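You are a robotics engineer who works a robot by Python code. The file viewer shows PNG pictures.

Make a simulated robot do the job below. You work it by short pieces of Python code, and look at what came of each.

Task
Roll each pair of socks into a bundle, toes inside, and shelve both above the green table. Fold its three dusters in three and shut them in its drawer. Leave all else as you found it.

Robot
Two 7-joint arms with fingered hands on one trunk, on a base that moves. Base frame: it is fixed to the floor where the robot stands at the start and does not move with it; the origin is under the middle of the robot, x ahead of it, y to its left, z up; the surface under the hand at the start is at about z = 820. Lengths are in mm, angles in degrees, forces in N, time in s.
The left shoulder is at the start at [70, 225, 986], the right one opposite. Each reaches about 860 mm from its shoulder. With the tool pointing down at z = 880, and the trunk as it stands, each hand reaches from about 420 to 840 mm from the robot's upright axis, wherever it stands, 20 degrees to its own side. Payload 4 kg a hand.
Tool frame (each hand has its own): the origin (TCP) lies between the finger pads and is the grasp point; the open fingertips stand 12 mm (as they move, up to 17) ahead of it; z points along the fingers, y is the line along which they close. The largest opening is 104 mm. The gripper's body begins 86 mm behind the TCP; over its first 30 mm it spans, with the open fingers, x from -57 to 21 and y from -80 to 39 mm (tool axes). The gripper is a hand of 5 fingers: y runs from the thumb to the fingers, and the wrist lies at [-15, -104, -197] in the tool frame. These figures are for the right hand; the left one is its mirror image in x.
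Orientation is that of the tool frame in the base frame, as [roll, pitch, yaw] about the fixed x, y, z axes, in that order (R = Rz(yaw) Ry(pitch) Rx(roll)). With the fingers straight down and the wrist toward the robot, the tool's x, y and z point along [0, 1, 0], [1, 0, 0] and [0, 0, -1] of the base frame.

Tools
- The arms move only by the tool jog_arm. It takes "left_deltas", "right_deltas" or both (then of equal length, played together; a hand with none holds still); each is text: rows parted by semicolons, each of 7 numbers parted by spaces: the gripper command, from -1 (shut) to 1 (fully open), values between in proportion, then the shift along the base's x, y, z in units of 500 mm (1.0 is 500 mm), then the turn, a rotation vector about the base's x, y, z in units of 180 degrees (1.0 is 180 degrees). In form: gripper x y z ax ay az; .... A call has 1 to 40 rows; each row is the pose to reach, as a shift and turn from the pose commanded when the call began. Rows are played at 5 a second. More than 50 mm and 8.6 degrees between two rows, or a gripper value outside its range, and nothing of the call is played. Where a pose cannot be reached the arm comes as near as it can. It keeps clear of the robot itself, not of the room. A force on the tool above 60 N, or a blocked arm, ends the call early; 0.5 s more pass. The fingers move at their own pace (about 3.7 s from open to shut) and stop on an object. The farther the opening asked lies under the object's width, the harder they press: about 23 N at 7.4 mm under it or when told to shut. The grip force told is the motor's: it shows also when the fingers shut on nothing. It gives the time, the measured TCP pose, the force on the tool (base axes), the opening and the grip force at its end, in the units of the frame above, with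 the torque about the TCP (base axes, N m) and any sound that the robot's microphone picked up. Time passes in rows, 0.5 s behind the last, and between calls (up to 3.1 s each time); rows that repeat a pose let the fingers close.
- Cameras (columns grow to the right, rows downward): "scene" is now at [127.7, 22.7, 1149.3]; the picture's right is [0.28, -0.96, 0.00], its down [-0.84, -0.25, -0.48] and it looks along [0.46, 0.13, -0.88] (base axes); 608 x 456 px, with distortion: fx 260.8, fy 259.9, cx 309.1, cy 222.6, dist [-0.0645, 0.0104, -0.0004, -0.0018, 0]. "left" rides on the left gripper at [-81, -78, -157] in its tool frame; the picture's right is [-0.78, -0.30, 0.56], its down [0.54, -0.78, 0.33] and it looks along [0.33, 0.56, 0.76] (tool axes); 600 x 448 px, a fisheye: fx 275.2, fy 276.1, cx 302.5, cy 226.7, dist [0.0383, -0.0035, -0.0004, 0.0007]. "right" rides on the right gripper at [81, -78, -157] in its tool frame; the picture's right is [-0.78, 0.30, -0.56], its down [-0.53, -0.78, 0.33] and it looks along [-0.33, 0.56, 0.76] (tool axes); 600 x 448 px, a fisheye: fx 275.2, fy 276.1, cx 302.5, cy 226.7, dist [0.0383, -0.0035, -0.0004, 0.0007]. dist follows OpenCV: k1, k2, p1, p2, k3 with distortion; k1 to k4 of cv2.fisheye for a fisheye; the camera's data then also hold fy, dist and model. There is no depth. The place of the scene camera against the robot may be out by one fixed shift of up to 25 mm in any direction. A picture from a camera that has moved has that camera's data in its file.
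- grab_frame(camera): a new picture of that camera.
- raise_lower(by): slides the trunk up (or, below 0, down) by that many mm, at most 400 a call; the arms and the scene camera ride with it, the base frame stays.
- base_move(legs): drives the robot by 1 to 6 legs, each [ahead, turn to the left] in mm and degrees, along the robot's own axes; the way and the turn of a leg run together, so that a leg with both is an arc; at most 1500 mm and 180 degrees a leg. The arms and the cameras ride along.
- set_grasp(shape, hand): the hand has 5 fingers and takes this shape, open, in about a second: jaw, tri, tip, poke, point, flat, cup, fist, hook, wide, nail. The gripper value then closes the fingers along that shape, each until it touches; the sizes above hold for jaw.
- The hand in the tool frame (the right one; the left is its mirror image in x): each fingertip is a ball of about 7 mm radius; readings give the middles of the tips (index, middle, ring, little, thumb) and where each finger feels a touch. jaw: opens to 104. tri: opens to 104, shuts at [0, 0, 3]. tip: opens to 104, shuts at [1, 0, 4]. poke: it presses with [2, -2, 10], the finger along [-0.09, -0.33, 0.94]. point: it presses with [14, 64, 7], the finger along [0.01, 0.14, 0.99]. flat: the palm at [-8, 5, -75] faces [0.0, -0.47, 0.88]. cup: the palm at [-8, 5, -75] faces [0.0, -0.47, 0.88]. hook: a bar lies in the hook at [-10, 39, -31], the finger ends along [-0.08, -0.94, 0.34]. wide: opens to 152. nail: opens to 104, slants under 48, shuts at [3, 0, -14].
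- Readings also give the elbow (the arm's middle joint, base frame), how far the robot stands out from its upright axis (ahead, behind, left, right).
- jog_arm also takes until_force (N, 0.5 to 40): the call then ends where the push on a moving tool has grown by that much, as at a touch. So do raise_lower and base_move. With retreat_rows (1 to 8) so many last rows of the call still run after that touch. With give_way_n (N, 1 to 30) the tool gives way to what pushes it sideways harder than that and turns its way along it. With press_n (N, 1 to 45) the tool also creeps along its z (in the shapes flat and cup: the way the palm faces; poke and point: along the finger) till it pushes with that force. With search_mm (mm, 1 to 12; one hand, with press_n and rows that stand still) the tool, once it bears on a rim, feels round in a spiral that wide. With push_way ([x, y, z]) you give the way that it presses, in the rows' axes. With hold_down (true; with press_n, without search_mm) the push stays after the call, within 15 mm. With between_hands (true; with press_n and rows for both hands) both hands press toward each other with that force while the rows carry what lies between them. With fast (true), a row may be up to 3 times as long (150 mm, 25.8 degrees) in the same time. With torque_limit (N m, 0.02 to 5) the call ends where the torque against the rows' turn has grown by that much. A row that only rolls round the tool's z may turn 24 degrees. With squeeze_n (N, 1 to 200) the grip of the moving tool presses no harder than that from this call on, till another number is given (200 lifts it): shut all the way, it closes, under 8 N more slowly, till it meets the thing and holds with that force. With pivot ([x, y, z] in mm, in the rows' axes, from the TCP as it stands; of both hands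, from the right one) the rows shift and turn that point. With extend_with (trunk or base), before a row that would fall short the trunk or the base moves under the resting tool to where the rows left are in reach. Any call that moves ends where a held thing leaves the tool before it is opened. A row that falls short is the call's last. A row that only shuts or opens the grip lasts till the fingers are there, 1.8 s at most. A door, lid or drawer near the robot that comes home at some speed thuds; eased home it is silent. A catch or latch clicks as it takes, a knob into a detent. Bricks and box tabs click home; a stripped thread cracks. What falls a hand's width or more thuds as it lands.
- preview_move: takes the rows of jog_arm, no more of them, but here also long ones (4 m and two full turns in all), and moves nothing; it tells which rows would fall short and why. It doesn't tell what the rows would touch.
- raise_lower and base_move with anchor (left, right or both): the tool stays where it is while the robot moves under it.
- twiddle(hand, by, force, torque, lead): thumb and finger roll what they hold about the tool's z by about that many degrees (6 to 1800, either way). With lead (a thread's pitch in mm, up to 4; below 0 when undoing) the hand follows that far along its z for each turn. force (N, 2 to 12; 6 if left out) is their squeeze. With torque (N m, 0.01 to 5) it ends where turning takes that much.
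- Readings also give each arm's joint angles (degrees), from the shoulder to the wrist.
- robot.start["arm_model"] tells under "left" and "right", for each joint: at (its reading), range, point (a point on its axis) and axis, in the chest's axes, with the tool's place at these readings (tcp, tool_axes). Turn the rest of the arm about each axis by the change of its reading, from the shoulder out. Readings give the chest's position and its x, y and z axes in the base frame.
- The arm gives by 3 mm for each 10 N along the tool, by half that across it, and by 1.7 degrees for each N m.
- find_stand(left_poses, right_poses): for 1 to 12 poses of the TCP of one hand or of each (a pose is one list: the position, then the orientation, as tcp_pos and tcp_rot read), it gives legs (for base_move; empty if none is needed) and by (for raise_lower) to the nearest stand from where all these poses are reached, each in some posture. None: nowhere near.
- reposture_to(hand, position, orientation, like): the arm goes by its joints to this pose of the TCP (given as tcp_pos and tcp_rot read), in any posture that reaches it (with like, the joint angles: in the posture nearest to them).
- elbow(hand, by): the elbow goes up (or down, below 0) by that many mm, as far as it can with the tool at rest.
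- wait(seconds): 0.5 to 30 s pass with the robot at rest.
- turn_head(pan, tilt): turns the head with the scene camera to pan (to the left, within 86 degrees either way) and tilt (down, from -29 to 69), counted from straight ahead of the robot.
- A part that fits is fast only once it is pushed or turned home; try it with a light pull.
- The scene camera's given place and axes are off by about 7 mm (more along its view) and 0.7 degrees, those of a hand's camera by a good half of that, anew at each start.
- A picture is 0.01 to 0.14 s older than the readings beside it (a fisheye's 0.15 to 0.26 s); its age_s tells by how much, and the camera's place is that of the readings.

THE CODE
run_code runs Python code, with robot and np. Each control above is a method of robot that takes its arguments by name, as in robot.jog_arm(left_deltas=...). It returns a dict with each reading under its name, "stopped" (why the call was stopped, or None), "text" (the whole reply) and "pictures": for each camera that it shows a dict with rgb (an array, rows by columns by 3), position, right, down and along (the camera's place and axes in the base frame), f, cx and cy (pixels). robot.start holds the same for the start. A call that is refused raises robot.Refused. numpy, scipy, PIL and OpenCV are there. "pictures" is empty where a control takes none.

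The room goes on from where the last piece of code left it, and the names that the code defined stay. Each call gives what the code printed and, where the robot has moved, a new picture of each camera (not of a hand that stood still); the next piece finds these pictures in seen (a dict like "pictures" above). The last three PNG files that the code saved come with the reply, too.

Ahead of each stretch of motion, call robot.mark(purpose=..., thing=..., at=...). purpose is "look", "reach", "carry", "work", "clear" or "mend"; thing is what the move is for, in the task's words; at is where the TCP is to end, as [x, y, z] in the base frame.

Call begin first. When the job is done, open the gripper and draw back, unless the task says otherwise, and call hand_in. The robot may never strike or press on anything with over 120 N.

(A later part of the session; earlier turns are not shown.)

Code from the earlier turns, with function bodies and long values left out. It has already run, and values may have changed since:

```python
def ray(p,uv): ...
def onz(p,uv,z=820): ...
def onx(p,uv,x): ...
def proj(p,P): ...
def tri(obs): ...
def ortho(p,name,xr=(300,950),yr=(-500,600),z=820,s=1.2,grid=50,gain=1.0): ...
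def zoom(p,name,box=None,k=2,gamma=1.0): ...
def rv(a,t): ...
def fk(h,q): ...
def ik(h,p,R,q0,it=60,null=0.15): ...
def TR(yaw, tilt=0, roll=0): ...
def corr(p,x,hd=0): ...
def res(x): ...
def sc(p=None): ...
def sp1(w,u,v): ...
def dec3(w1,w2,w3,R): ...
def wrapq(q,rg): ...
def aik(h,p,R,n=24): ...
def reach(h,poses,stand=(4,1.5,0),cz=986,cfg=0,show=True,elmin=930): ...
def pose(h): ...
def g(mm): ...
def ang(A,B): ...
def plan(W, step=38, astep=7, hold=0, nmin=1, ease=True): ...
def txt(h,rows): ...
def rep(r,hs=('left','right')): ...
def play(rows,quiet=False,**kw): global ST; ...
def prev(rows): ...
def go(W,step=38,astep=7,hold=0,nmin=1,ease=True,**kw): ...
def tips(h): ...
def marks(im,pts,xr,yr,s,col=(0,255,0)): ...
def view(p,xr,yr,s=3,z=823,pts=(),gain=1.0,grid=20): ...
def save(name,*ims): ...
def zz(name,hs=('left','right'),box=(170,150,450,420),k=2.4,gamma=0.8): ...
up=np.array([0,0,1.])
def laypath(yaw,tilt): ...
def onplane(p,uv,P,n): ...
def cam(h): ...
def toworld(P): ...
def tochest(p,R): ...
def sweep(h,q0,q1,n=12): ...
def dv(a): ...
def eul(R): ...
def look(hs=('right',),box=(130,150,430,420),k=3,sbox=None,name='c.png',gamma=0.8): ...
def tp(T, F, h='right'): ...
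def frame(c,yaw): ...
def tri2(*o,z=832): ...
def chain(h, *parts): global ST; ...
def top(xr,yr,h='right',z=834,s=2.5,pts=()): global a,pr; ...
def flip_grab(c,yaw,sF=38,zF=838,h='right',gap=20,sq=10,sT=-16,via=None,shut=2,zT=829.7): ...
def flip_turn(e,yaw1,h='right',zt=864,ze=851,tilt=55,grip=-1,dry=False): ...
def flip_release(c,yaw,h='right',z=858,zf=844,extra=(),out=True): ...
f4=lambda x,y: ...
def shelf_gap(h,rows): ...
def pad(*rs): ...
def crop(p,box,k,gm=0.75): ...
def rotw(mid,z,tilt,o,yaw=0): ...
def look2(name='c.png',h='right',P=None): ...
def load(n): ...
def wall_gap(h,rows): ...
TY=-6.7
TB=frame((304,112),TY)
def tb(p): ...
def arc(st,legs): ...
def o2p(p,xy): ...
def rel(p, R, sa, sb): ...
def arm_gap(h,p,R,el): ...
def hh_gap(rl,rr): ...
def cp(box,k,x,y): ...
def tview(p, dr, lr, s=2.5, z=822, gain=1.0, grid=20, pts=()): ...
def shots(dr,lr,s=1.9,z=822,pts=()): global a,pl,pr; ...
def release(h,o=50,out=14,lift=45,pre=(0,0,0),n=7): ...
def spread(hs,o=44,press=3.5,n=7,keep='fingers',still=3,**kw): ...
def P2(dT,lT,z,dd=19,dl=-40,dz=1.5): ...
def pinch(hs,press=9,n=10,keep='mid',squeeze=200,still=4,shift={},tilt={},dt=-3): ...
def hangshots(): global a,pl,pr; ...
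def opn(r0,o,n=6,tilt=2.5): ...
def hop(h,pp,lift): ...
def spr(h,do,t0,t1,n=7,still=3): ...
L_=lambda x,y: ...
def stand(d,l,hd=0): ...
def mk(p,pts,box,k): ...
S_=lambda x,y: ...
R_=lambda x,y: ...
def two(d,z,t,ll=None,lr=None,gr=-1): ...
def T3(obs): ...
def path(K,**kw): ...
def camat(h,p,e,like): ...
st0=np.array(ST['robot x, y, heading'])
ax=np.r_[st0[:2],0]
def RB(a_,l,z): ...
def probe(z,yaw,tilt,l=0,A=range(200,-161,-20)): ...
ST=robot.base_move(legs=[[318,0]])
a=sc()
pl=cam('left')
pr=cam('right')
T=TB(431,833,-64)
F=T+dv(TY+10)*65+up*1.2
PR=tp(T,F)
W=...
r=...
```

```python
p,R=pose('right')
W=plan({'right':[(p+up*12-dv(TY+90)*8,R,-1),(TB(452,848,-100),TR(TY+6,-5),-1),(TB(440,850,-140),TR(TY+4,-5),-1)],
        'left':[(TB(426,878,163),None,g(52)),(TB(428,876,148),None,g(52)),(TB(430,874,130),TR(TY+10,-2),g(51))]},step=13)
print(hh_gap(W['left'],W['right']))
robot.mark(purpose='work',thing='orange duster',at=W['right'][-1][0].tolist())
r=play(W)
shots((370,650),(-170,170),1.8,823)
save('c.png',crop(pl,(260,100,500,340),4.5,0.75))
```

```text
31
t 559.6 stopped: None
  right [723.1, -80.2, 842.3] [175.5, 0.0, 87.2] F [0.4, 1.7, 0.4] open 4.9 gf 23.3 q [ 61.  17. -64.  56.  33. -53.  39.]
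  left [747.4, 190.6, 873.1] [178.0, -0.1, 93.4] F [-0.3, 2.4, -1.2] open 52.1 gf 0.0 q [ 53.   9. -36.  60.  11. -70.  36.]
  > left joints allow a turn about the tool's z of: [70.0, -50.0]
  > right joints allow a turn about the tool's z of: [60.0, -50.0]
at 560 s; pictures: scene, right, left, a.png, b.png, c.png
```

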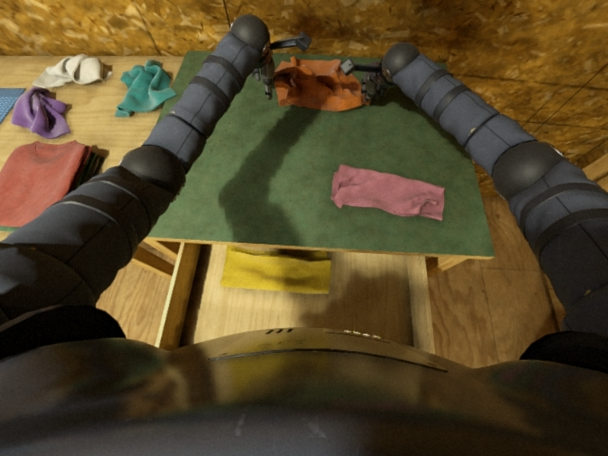

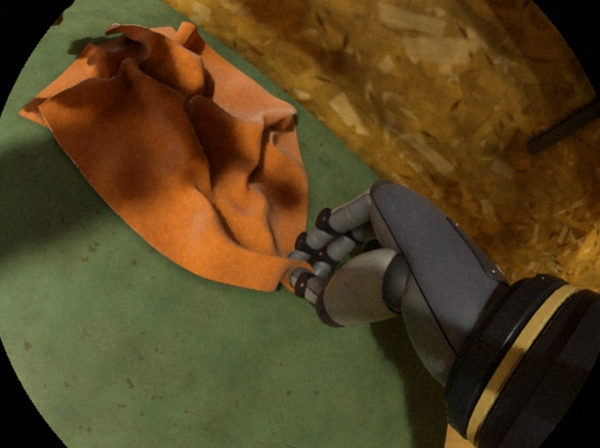

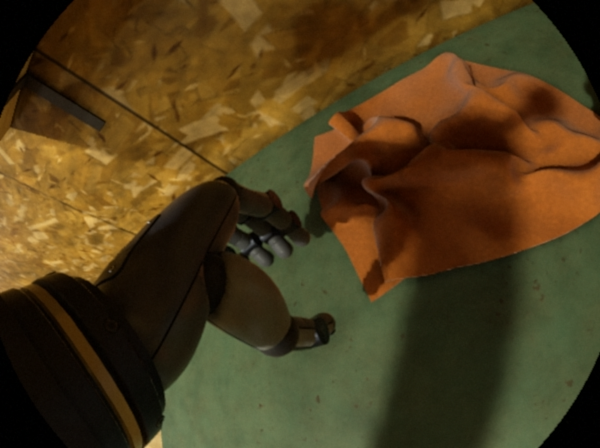

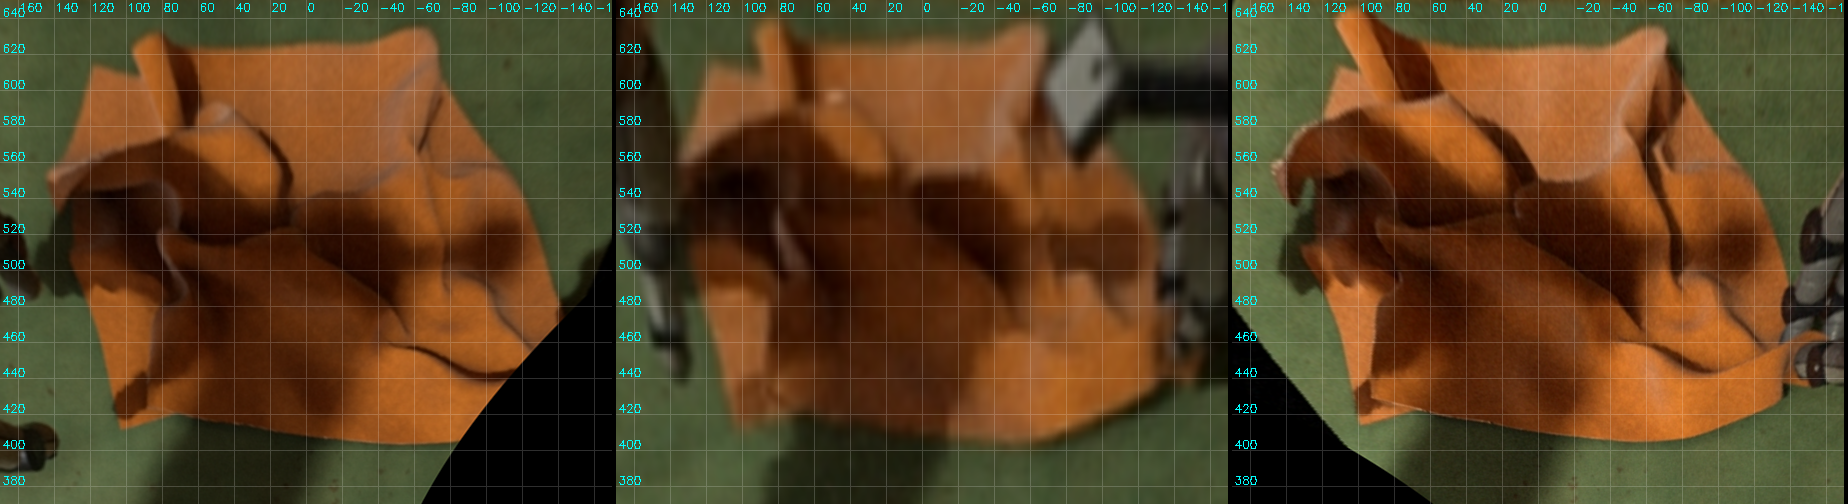

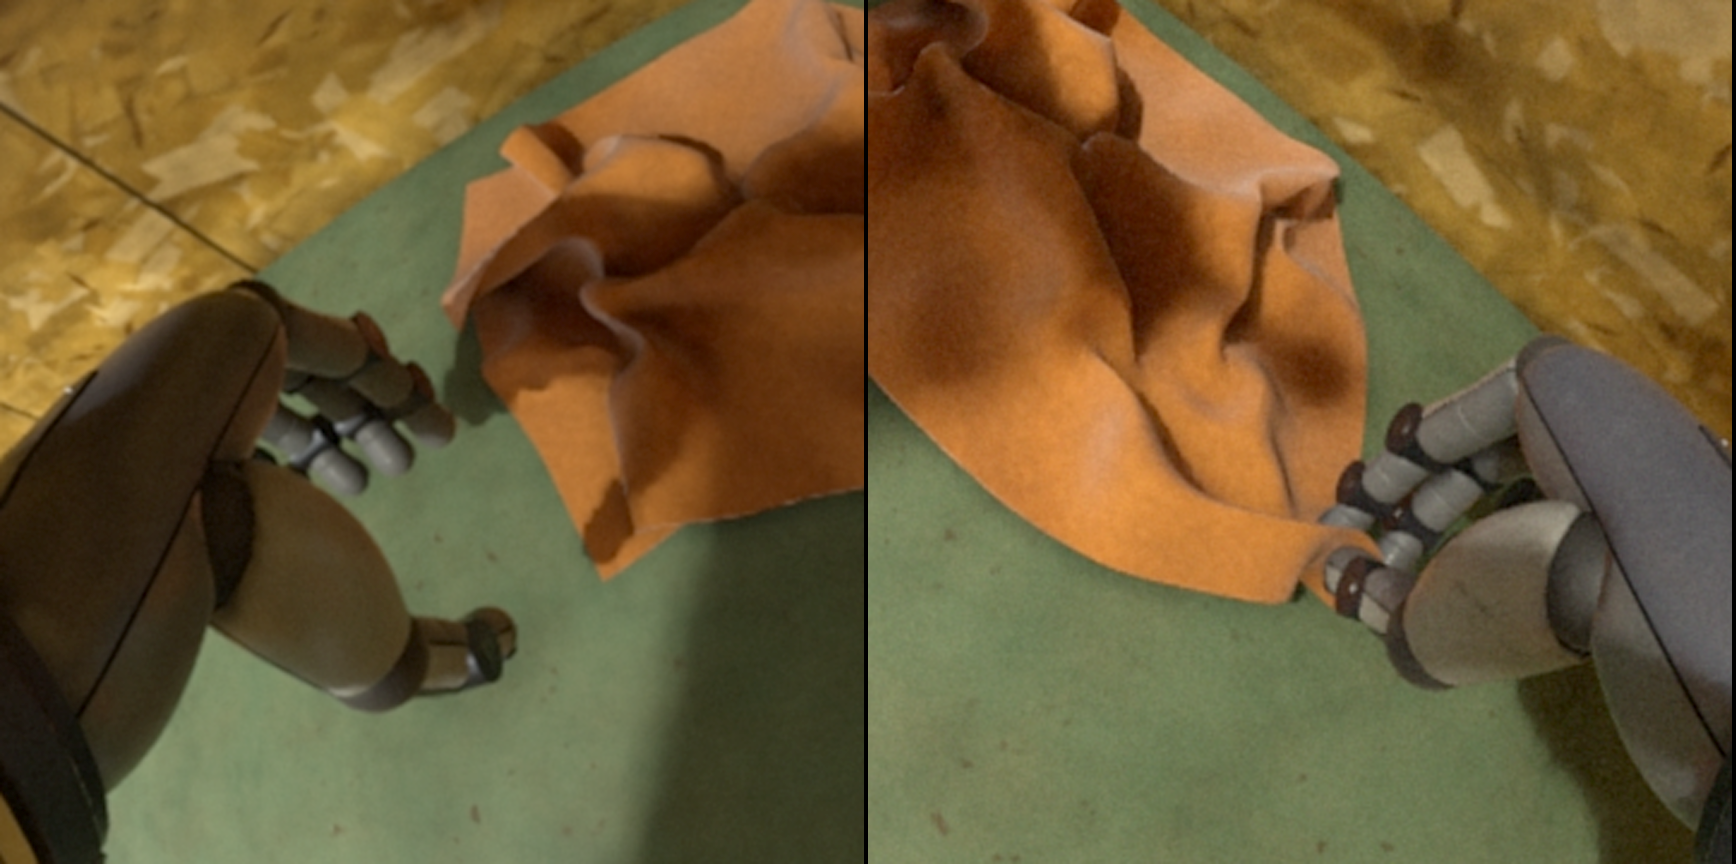

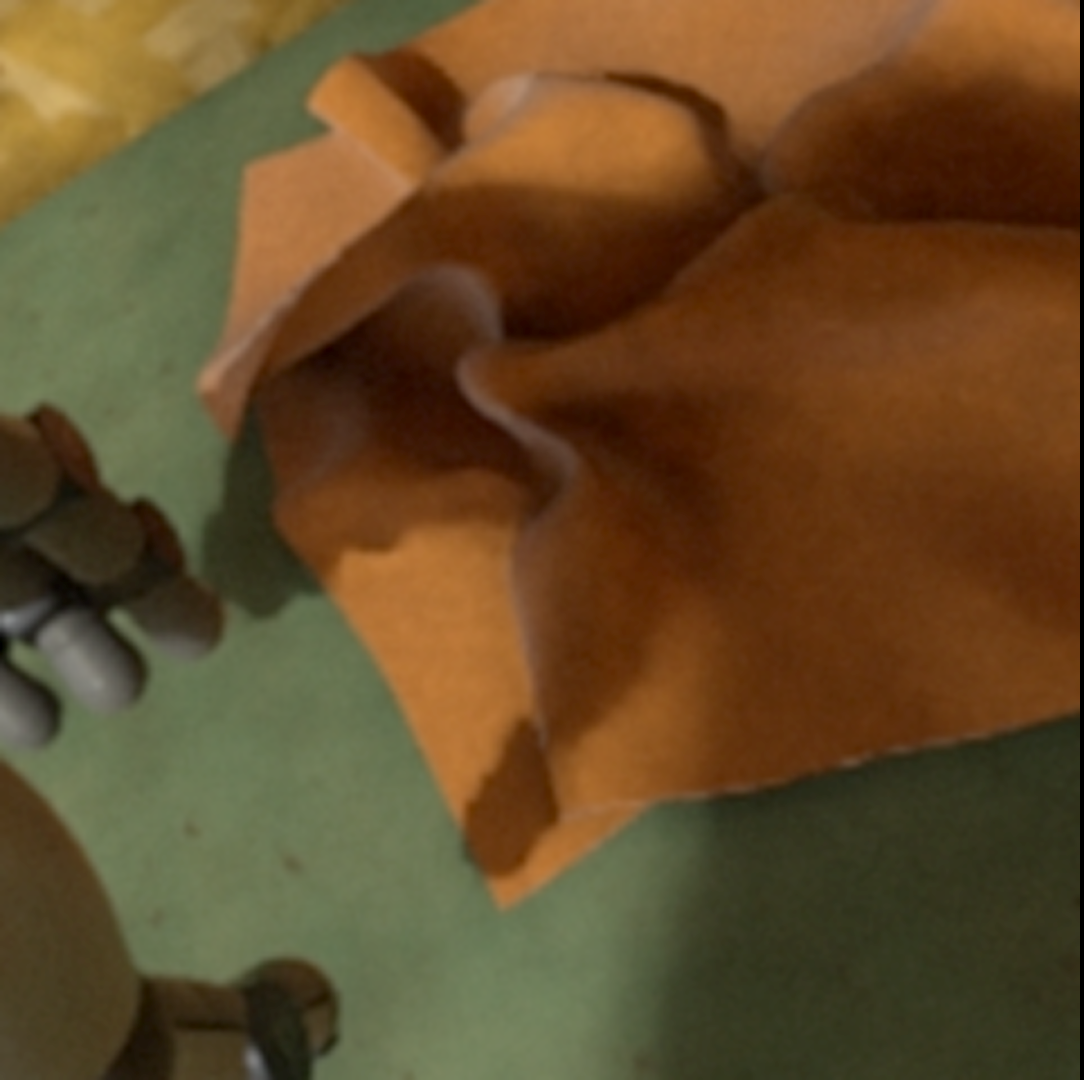

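```python
T=TB(423,829.0,98);F=T+dv(TY+11)*65+up*1.0
PL=tp(T,F);print(tb(PL[0]),PL[0])
rl=chain('left',([(PL[0]+up*22+dv(TY+90)*4-dv(TY)*3,PL[1],PL[2]),(PL[0]+up*7,PL[1],PL[2]),PL],dict(step=10)))
p,R=pose('right');n=len(rl)
rr=[(p,R,-1)]*(n-1)+[(p-dv(TY+90)*24*s+up*6*s,R,-1) for s in (0.1,0.35,0.65,0.9,1)]
rl,rr=pad(rl,rr);print(hh_gap(rl,rr))
robot.mark(purpose='reach',thing='orange duster',at=PL[0].tolist())
r=play({'left':rl,'right':rr});print([tb(t) for t in tips('left')[[0,1,4]]],tips('left')[[0,1,4],2].round(1))
shots((370,650),(-190,170),1.7,823)
save('c.png',crop(pl,(240,120,480,360),4.5,0.7))
```

```text
[454.9 104.2] [767.9 162.4 832.9]
38
t 562.3 stopped: None
  left [767.8, 162.4, 832.7] [179.2, -0.2, 94.4] F [0.7, 0.9, 0.0] open 50.9 gf 0.1 q [ 58.   1. -37.  40.   9. -60.  38.]
  right [720.5, -103.9, 848.4] [175.5, 0.1, 87.2] F [0.3, 1.3, -0.9] open 4.9 gf 22.9 q [ 62.  20. -65.  58.  36. -53.  38.]
  > left joints allow a turn about the tool's z of: [50.0, -30.0]
  > right joints allow a turn about the tool's z of: [60.0, -50.0]
[array([487. , 103.7]), array([485.1, 121.5]), array([422.1,  97.8])] [829.  829.5 829.9]
at 562 s; pictures: scene, right, left, a.png, b.png, c.png
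```

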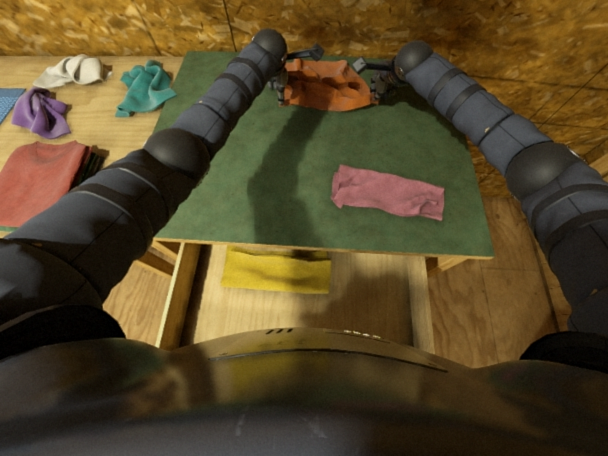

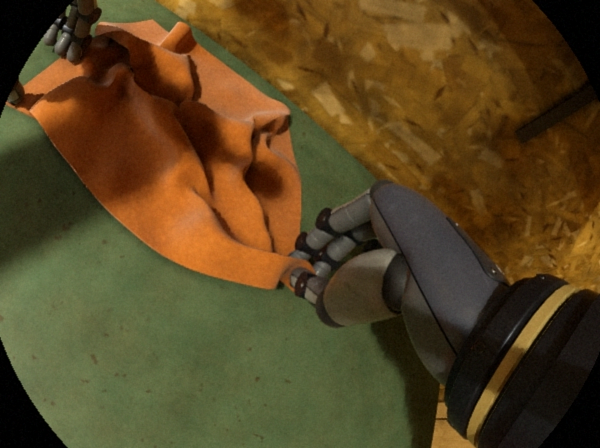

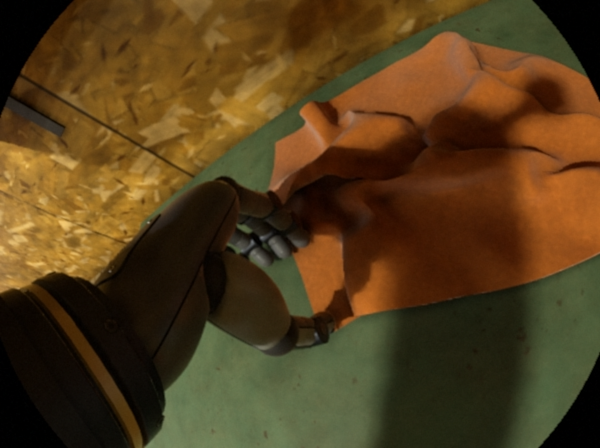

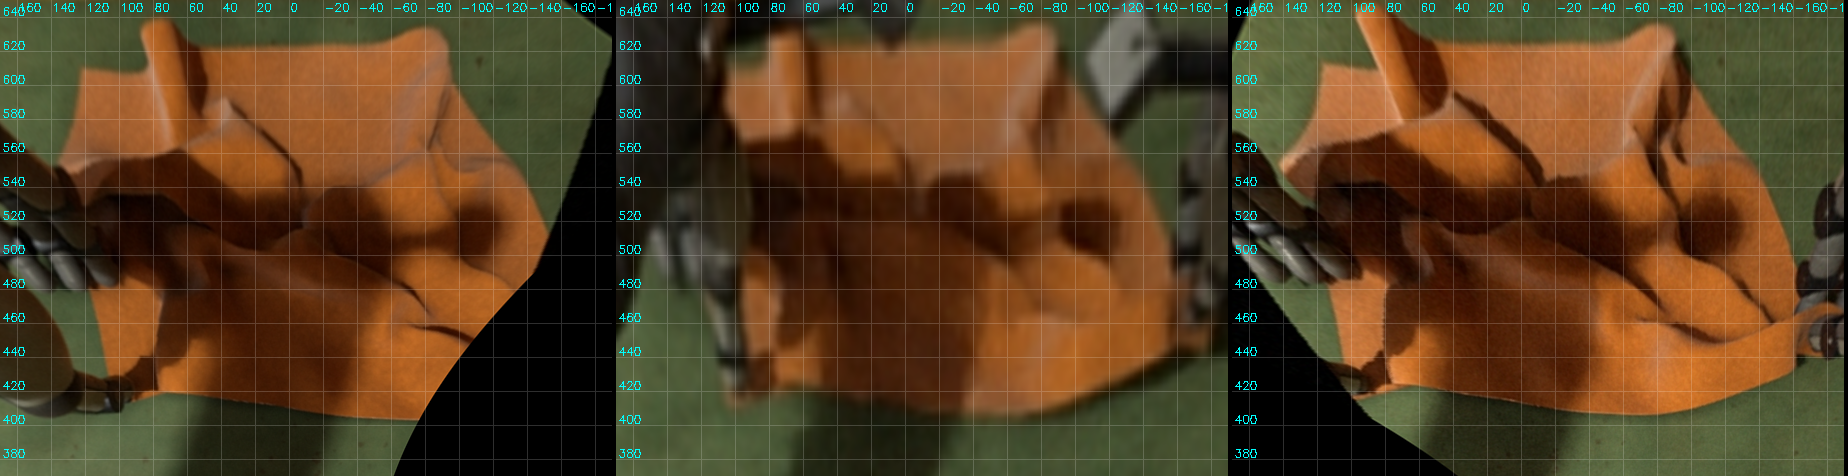

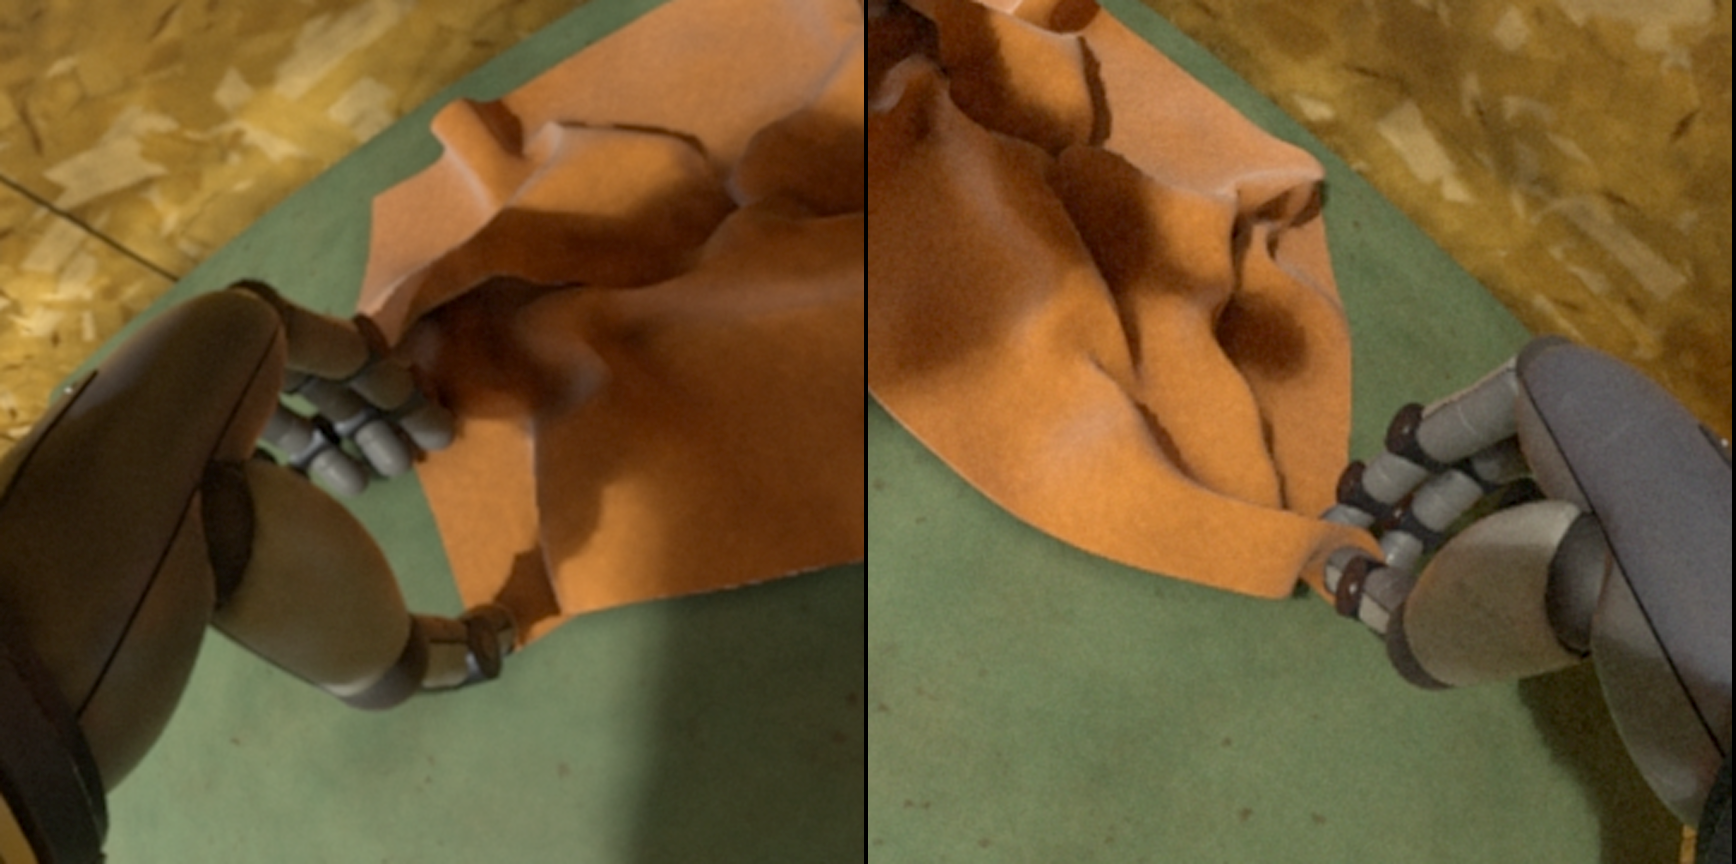

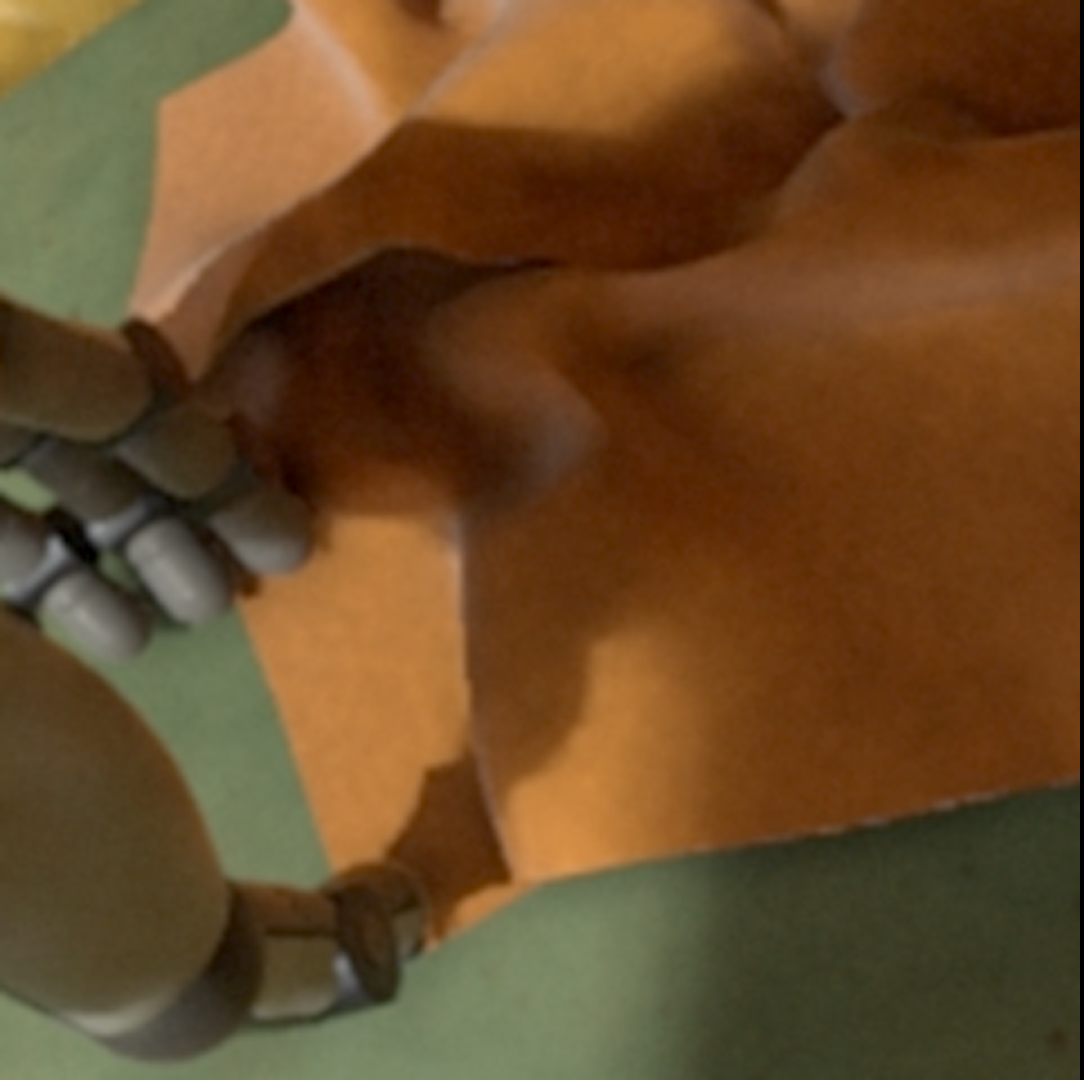

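```python
robot.mark(purpose='work',thing='orange duster',at=(pose('left')[0]-up*2).tolist())
r=pinch(['left'],press=9,n=9,still=3,shift={'left':dv(TY)*2-dv(TY+90)*3},tilt={'left':-1.3})
print(ST['right_opening'],tb(pose('left')[0]),tb(pose('right')[0]))
shots((370,650),(-190,170),1.7,823)
save('c.png',crop(pl,(240,160,420,340),5.5,0.7))
```

```text
{'left': (array([829.3, 829.7, 828.7]), 6.8)}
t 566.2 stopped: None
  left [771.4, 158.6, 830.8] [174.4, 0.5, 94.2] F [0.3, 1.8, 9.5] open 7.2 gf 22.6 q [ 55.   2. -38.  43.   5. -57.  41.]
  > left_mean force: [0.0, 1.78, 10.19]
  > right_mean force: [0.13, -0.47, -0.62]
  > left joints allow a turn about the tool's z of: [50.0, -30.0]
4.9 [458.8 100.8] [ 437.7 -165.6]
at 566 s; pictures: scene, left, a.png, b.png, c.png
```

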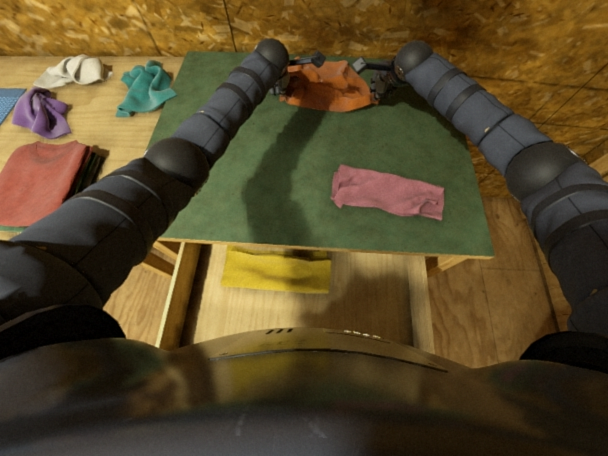

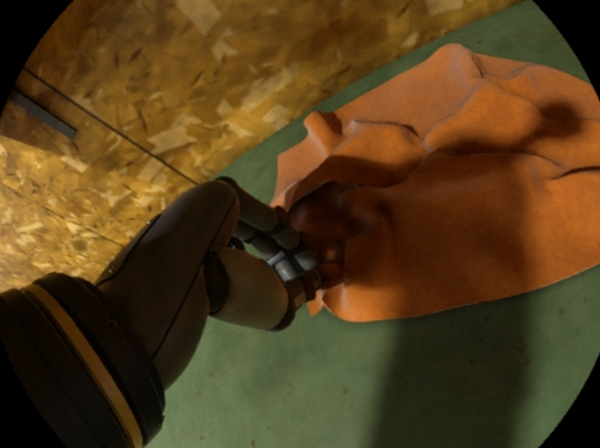

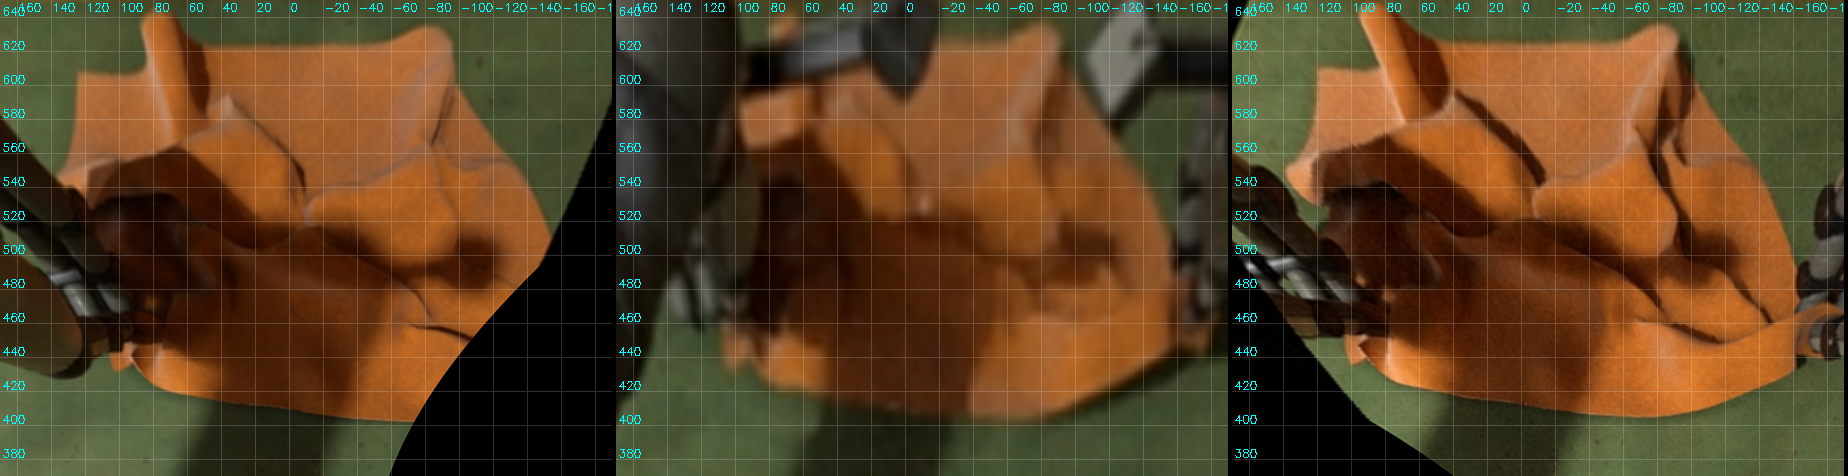

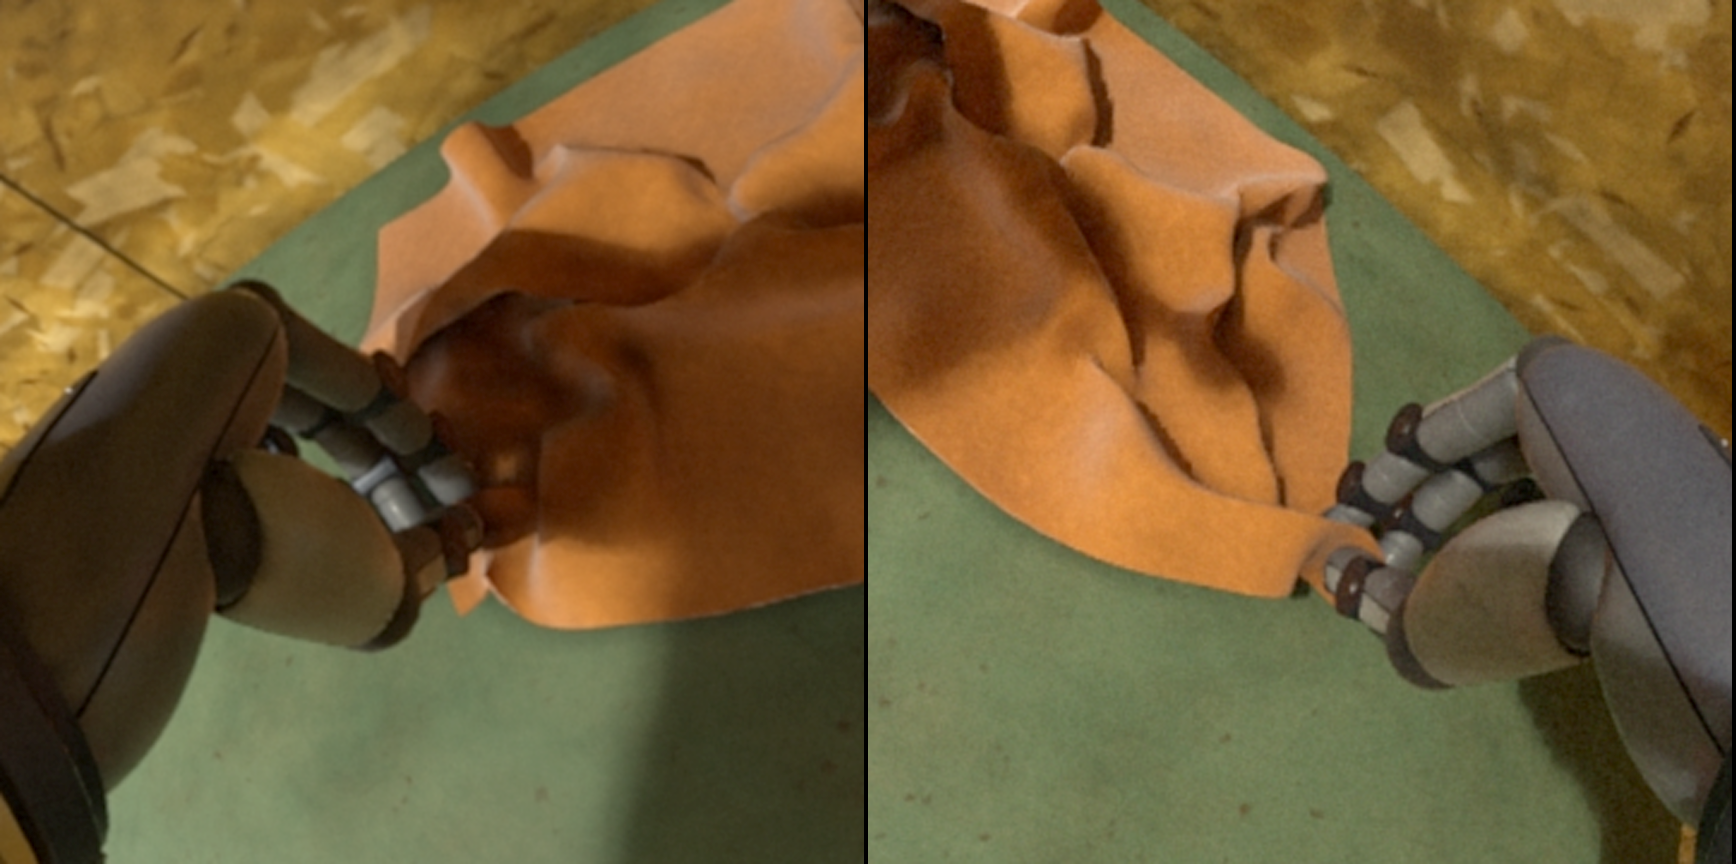

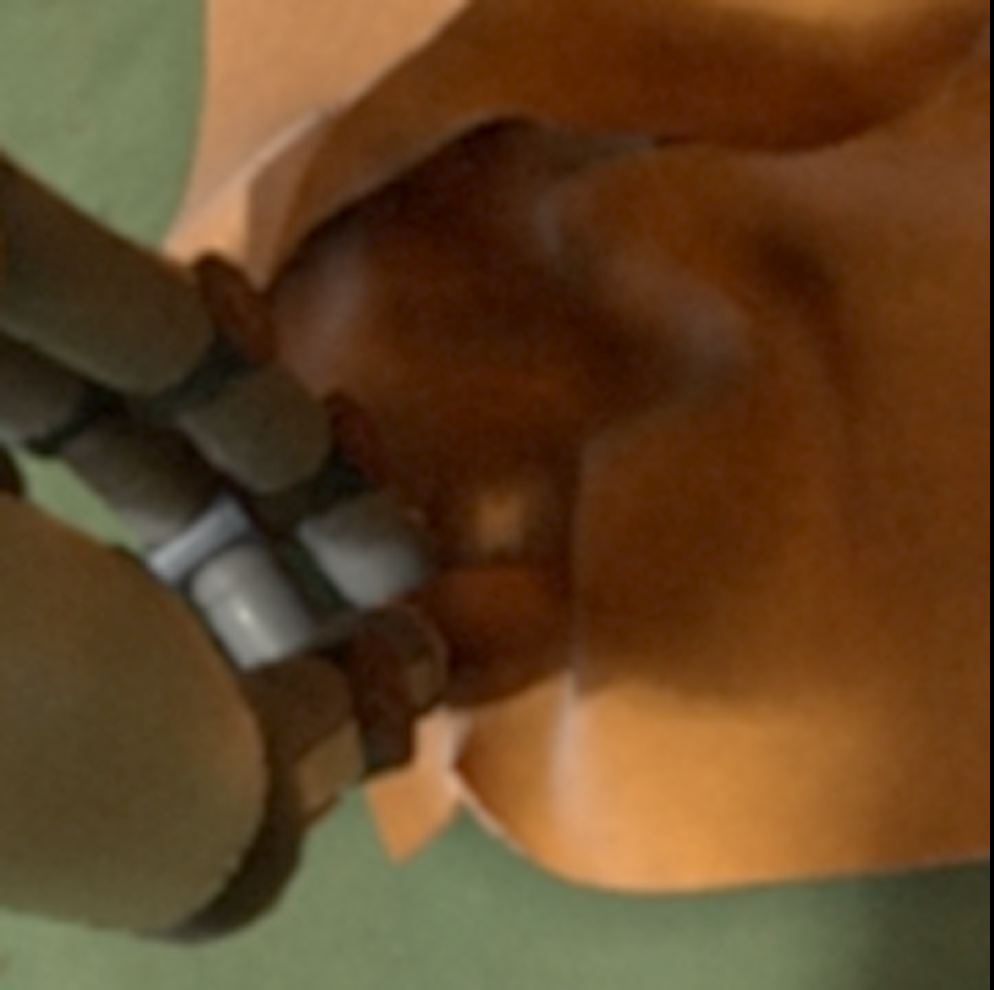

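```python
pL,RL=pose('left');pR,RR=pose('right')
W=plan({'left':[(pL+up*12-dv(TY)*2,RL,-1),(TB(436,872,106),TR(TY+6,-10),-1)],'right':[(pR+up*6,RR,-1),(TB(428,872,-162),TR(TY+2,-10),-1)]},step=9)
robot.mark(purpose='carry',thing='orange duster',at=W['left'][-1][0].tolist())
r=play(W)
print(ST['left_fingertips'],ST['right_fingertips'])
shots((350,650),(-190,170),1.7,823)
save('c.png',crop(pl,(240,160,420,340),5.5,0.7))
```

```text
t 568.1 stopped: None
  left [747.6, 167.4, 864.0] [170.7, -0.3, 89.6] F [1.4, 1.7, -0.6] open 0.4 gf 23.0 q [ 49.   9. -38.  64.   6. -63.  38.]
  right [711.3, -99.5, 871.0] [170.3, 0.0, 84.9] F [1.6, -0.3, -1.1] open 4.9 gf 23.1 q [ 60.  24. -64.  69.  27. -55.  47.]
  > left joints allow a turn about the tool's z of: [80.0, -60.0]
  > right joints allow a turn about the tool's z of: [80.0, -80.0]
[[-10.8, 5.4, 3.4], [11.3, 4.4, 1.0], [28.2, 1.8, 0.7], [42.3, 3.7, -12.0], [-0.7, 4.7, -2.5]] [[9.3, 12.2, 4.1], [-10.5, 8.2, 3.2], [-28.1, 3.4, 0.0], [-42.4, 6.3, -11.9], [1.9, -0.3, -1.4]]
at 569 s; pictures: scene, right, left, a.png, b.png, c.png
```

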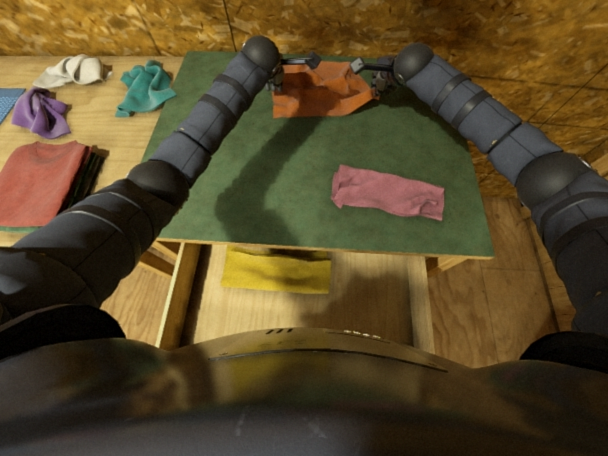

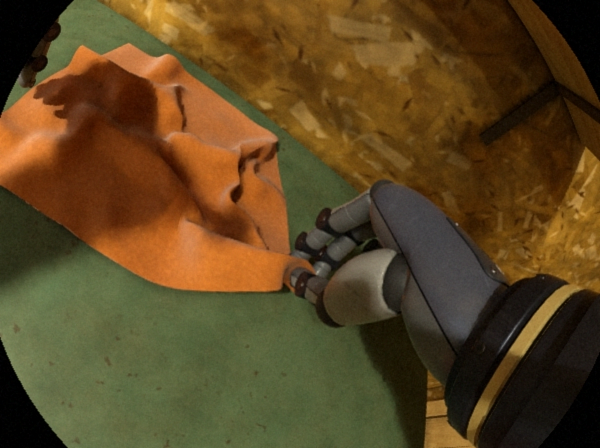

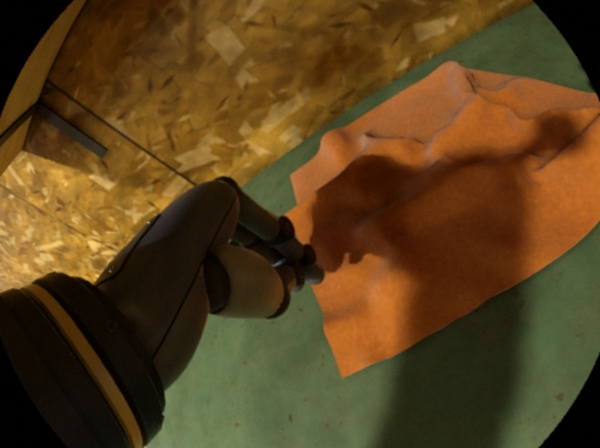

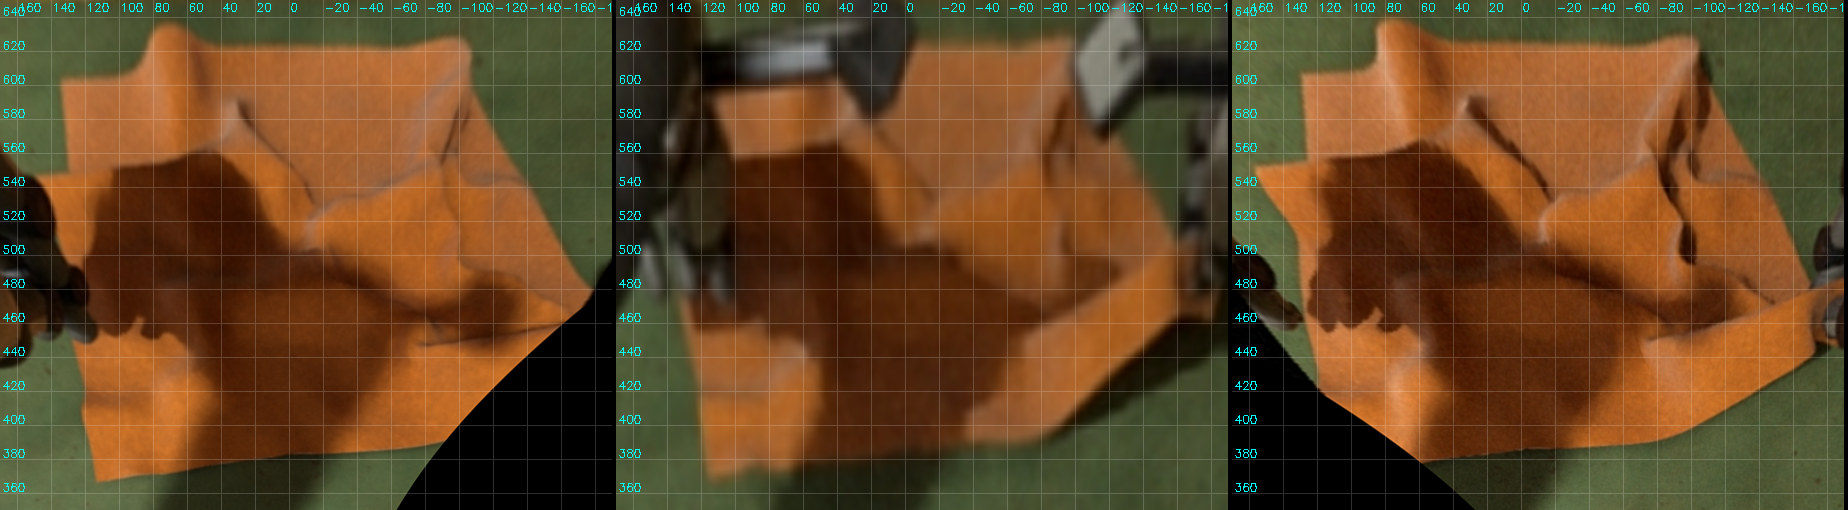

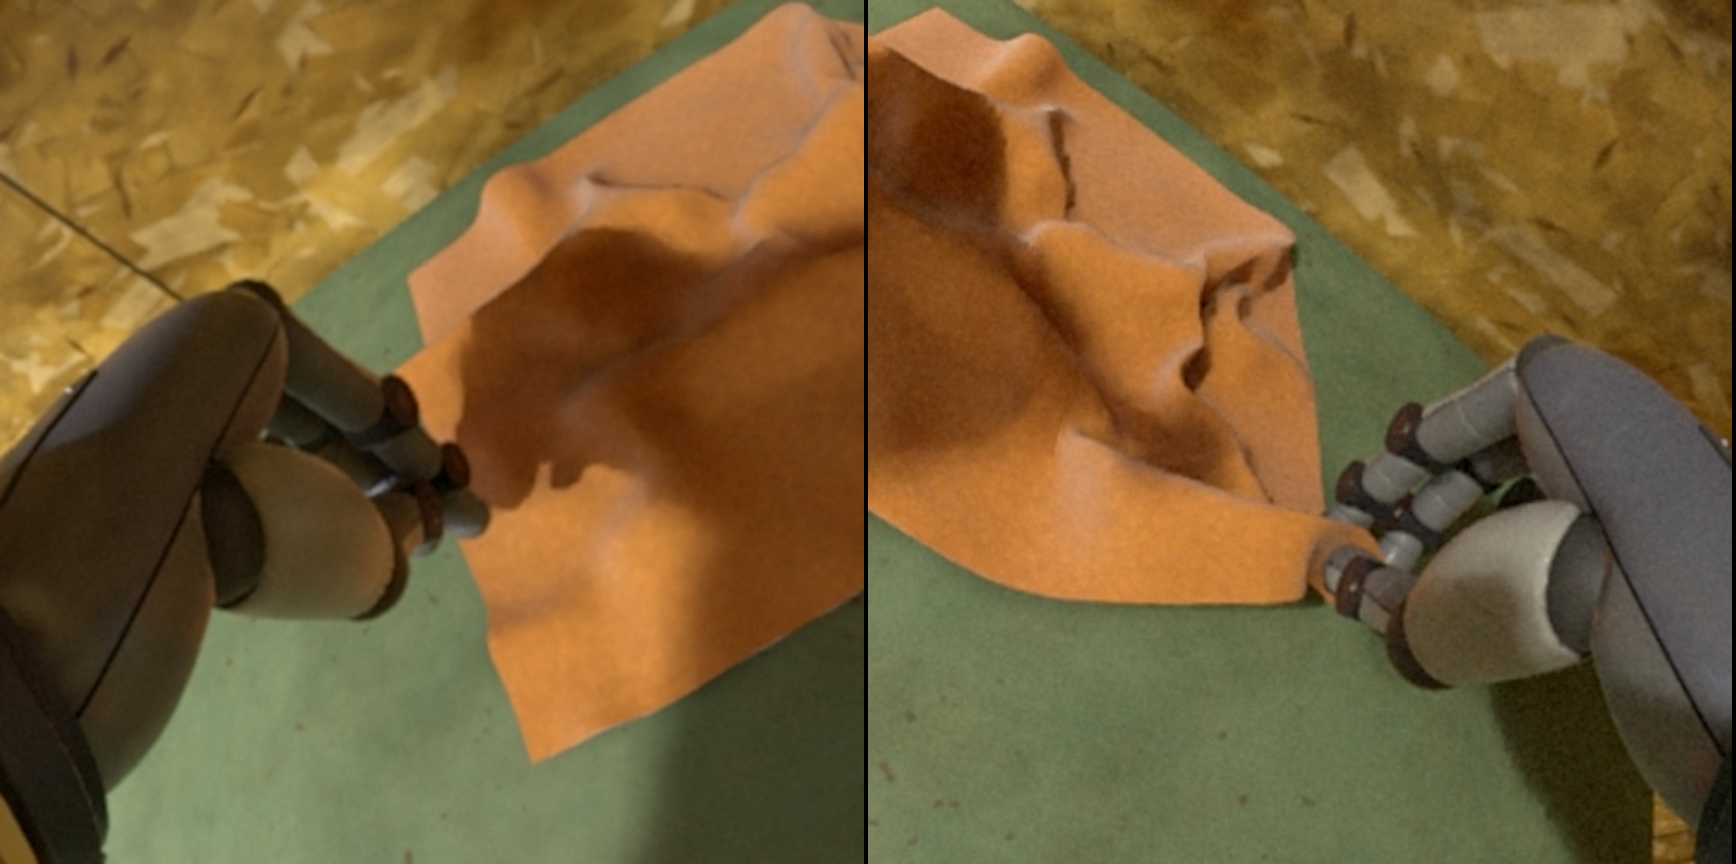

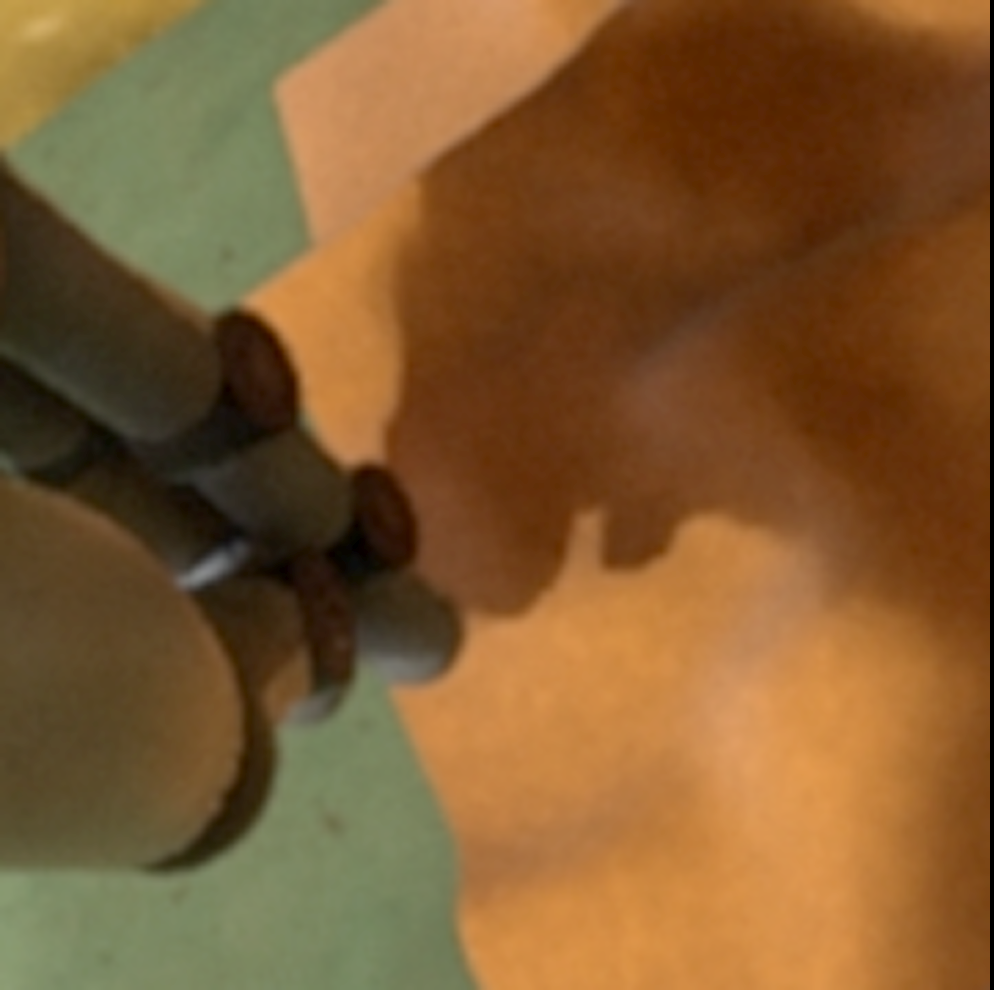

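```python
T=TB(381,832.2,100);F=T+dv(TY+7)*68+up*1.6
PL=tp(T,F);print(tb(PL[0]),PL[0])
pL,RL=pose('left');pR,RR=pose('right')
rl=chain('left',([(PL[0]+up*24+dv(TY)*6,PL[1],PL[2])],dict(nmin=7,ease=False)),([(PL[0]+up*10,PL[1],PL[2]),PL],dict(step=8)))
rr=chain('right',([(TB(420,852,-153),TR(TY+2,-7),-1)],dict(nmin=8)))
rl,rr=pad(rl,rr);print(hh_gap(rl,rr))
robot.mark(purpose='mend',thing='orange duster',at=PL[0].tolist())
r=play({'left':rl,'right':rr});print([tb(t) for t in tips('left')[[0,1,4]]],tips('left')[[0,1,4],2].round(1))
if not r['stopped']:
    r=pinch(['left'],press=9.5,n=10)
    print(ST['left_fingertips'])
shots((330,630),(-190,170),1.7,823)
save('c.png',crop(pl,(240,160,420,340),5.5,0.7))
```

```text
[414.7 104.1] [728.  167.  836.4]
40
t 571.6 stopped: None
  left [728.6, 166.8, 835.8] [178.5, -0.2, 90.3] F [-0.5, 0.7, 0.7] open 53.2 gf 0.0 q [ 49.   8. -37.  60.  10. -67.  36.]
  right [703.3, -88.8, 852.1] [172.5, 0.0, 85.4] F [0.2, -0.7, 1.2] open 4.9 gf 22.5 q [ 58.  22. -64.  68.  28. -56.  47.]
  > left joints allow a turn about the tool's z of: [70.0, -50.0]
  > right joints allow a turn about the tool's z of: [80.0, -70.0]
[array([449.8, 101.7]), array([448. , 119.9]), array([381.1,  99.8])] [832.4 832.6 832.3]
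{'left': (array([828.9, 828.7, 828.8]), 9.0)}
t 575.8 stopped: None
  left [729.3, 165.2, 830.5] [174.9, 0.1, 90.0] F [-1.5, 2.6, 9.3] open 8.7 gf 22.5 q [ 47.   8. -37.  62.   7. -64.  38.]
  > left_mean force: [-0.92, 2.92, 10.3]
  > right_mean force: [-0.13, -0.27, 0.15]
  > left joints allow a turn about the tool's z of: [70.0, -60.0]
[[-5.3, 10.8, 2.6], [10.8, 7.7, 2.3], [27.0, 8.3, -1.0], [42.8, 9.1, -11.9], [-1.8, -0.2, -0.7]]
at 576 s; pictures: scene, right, left, a.png, b.png, c.png
```

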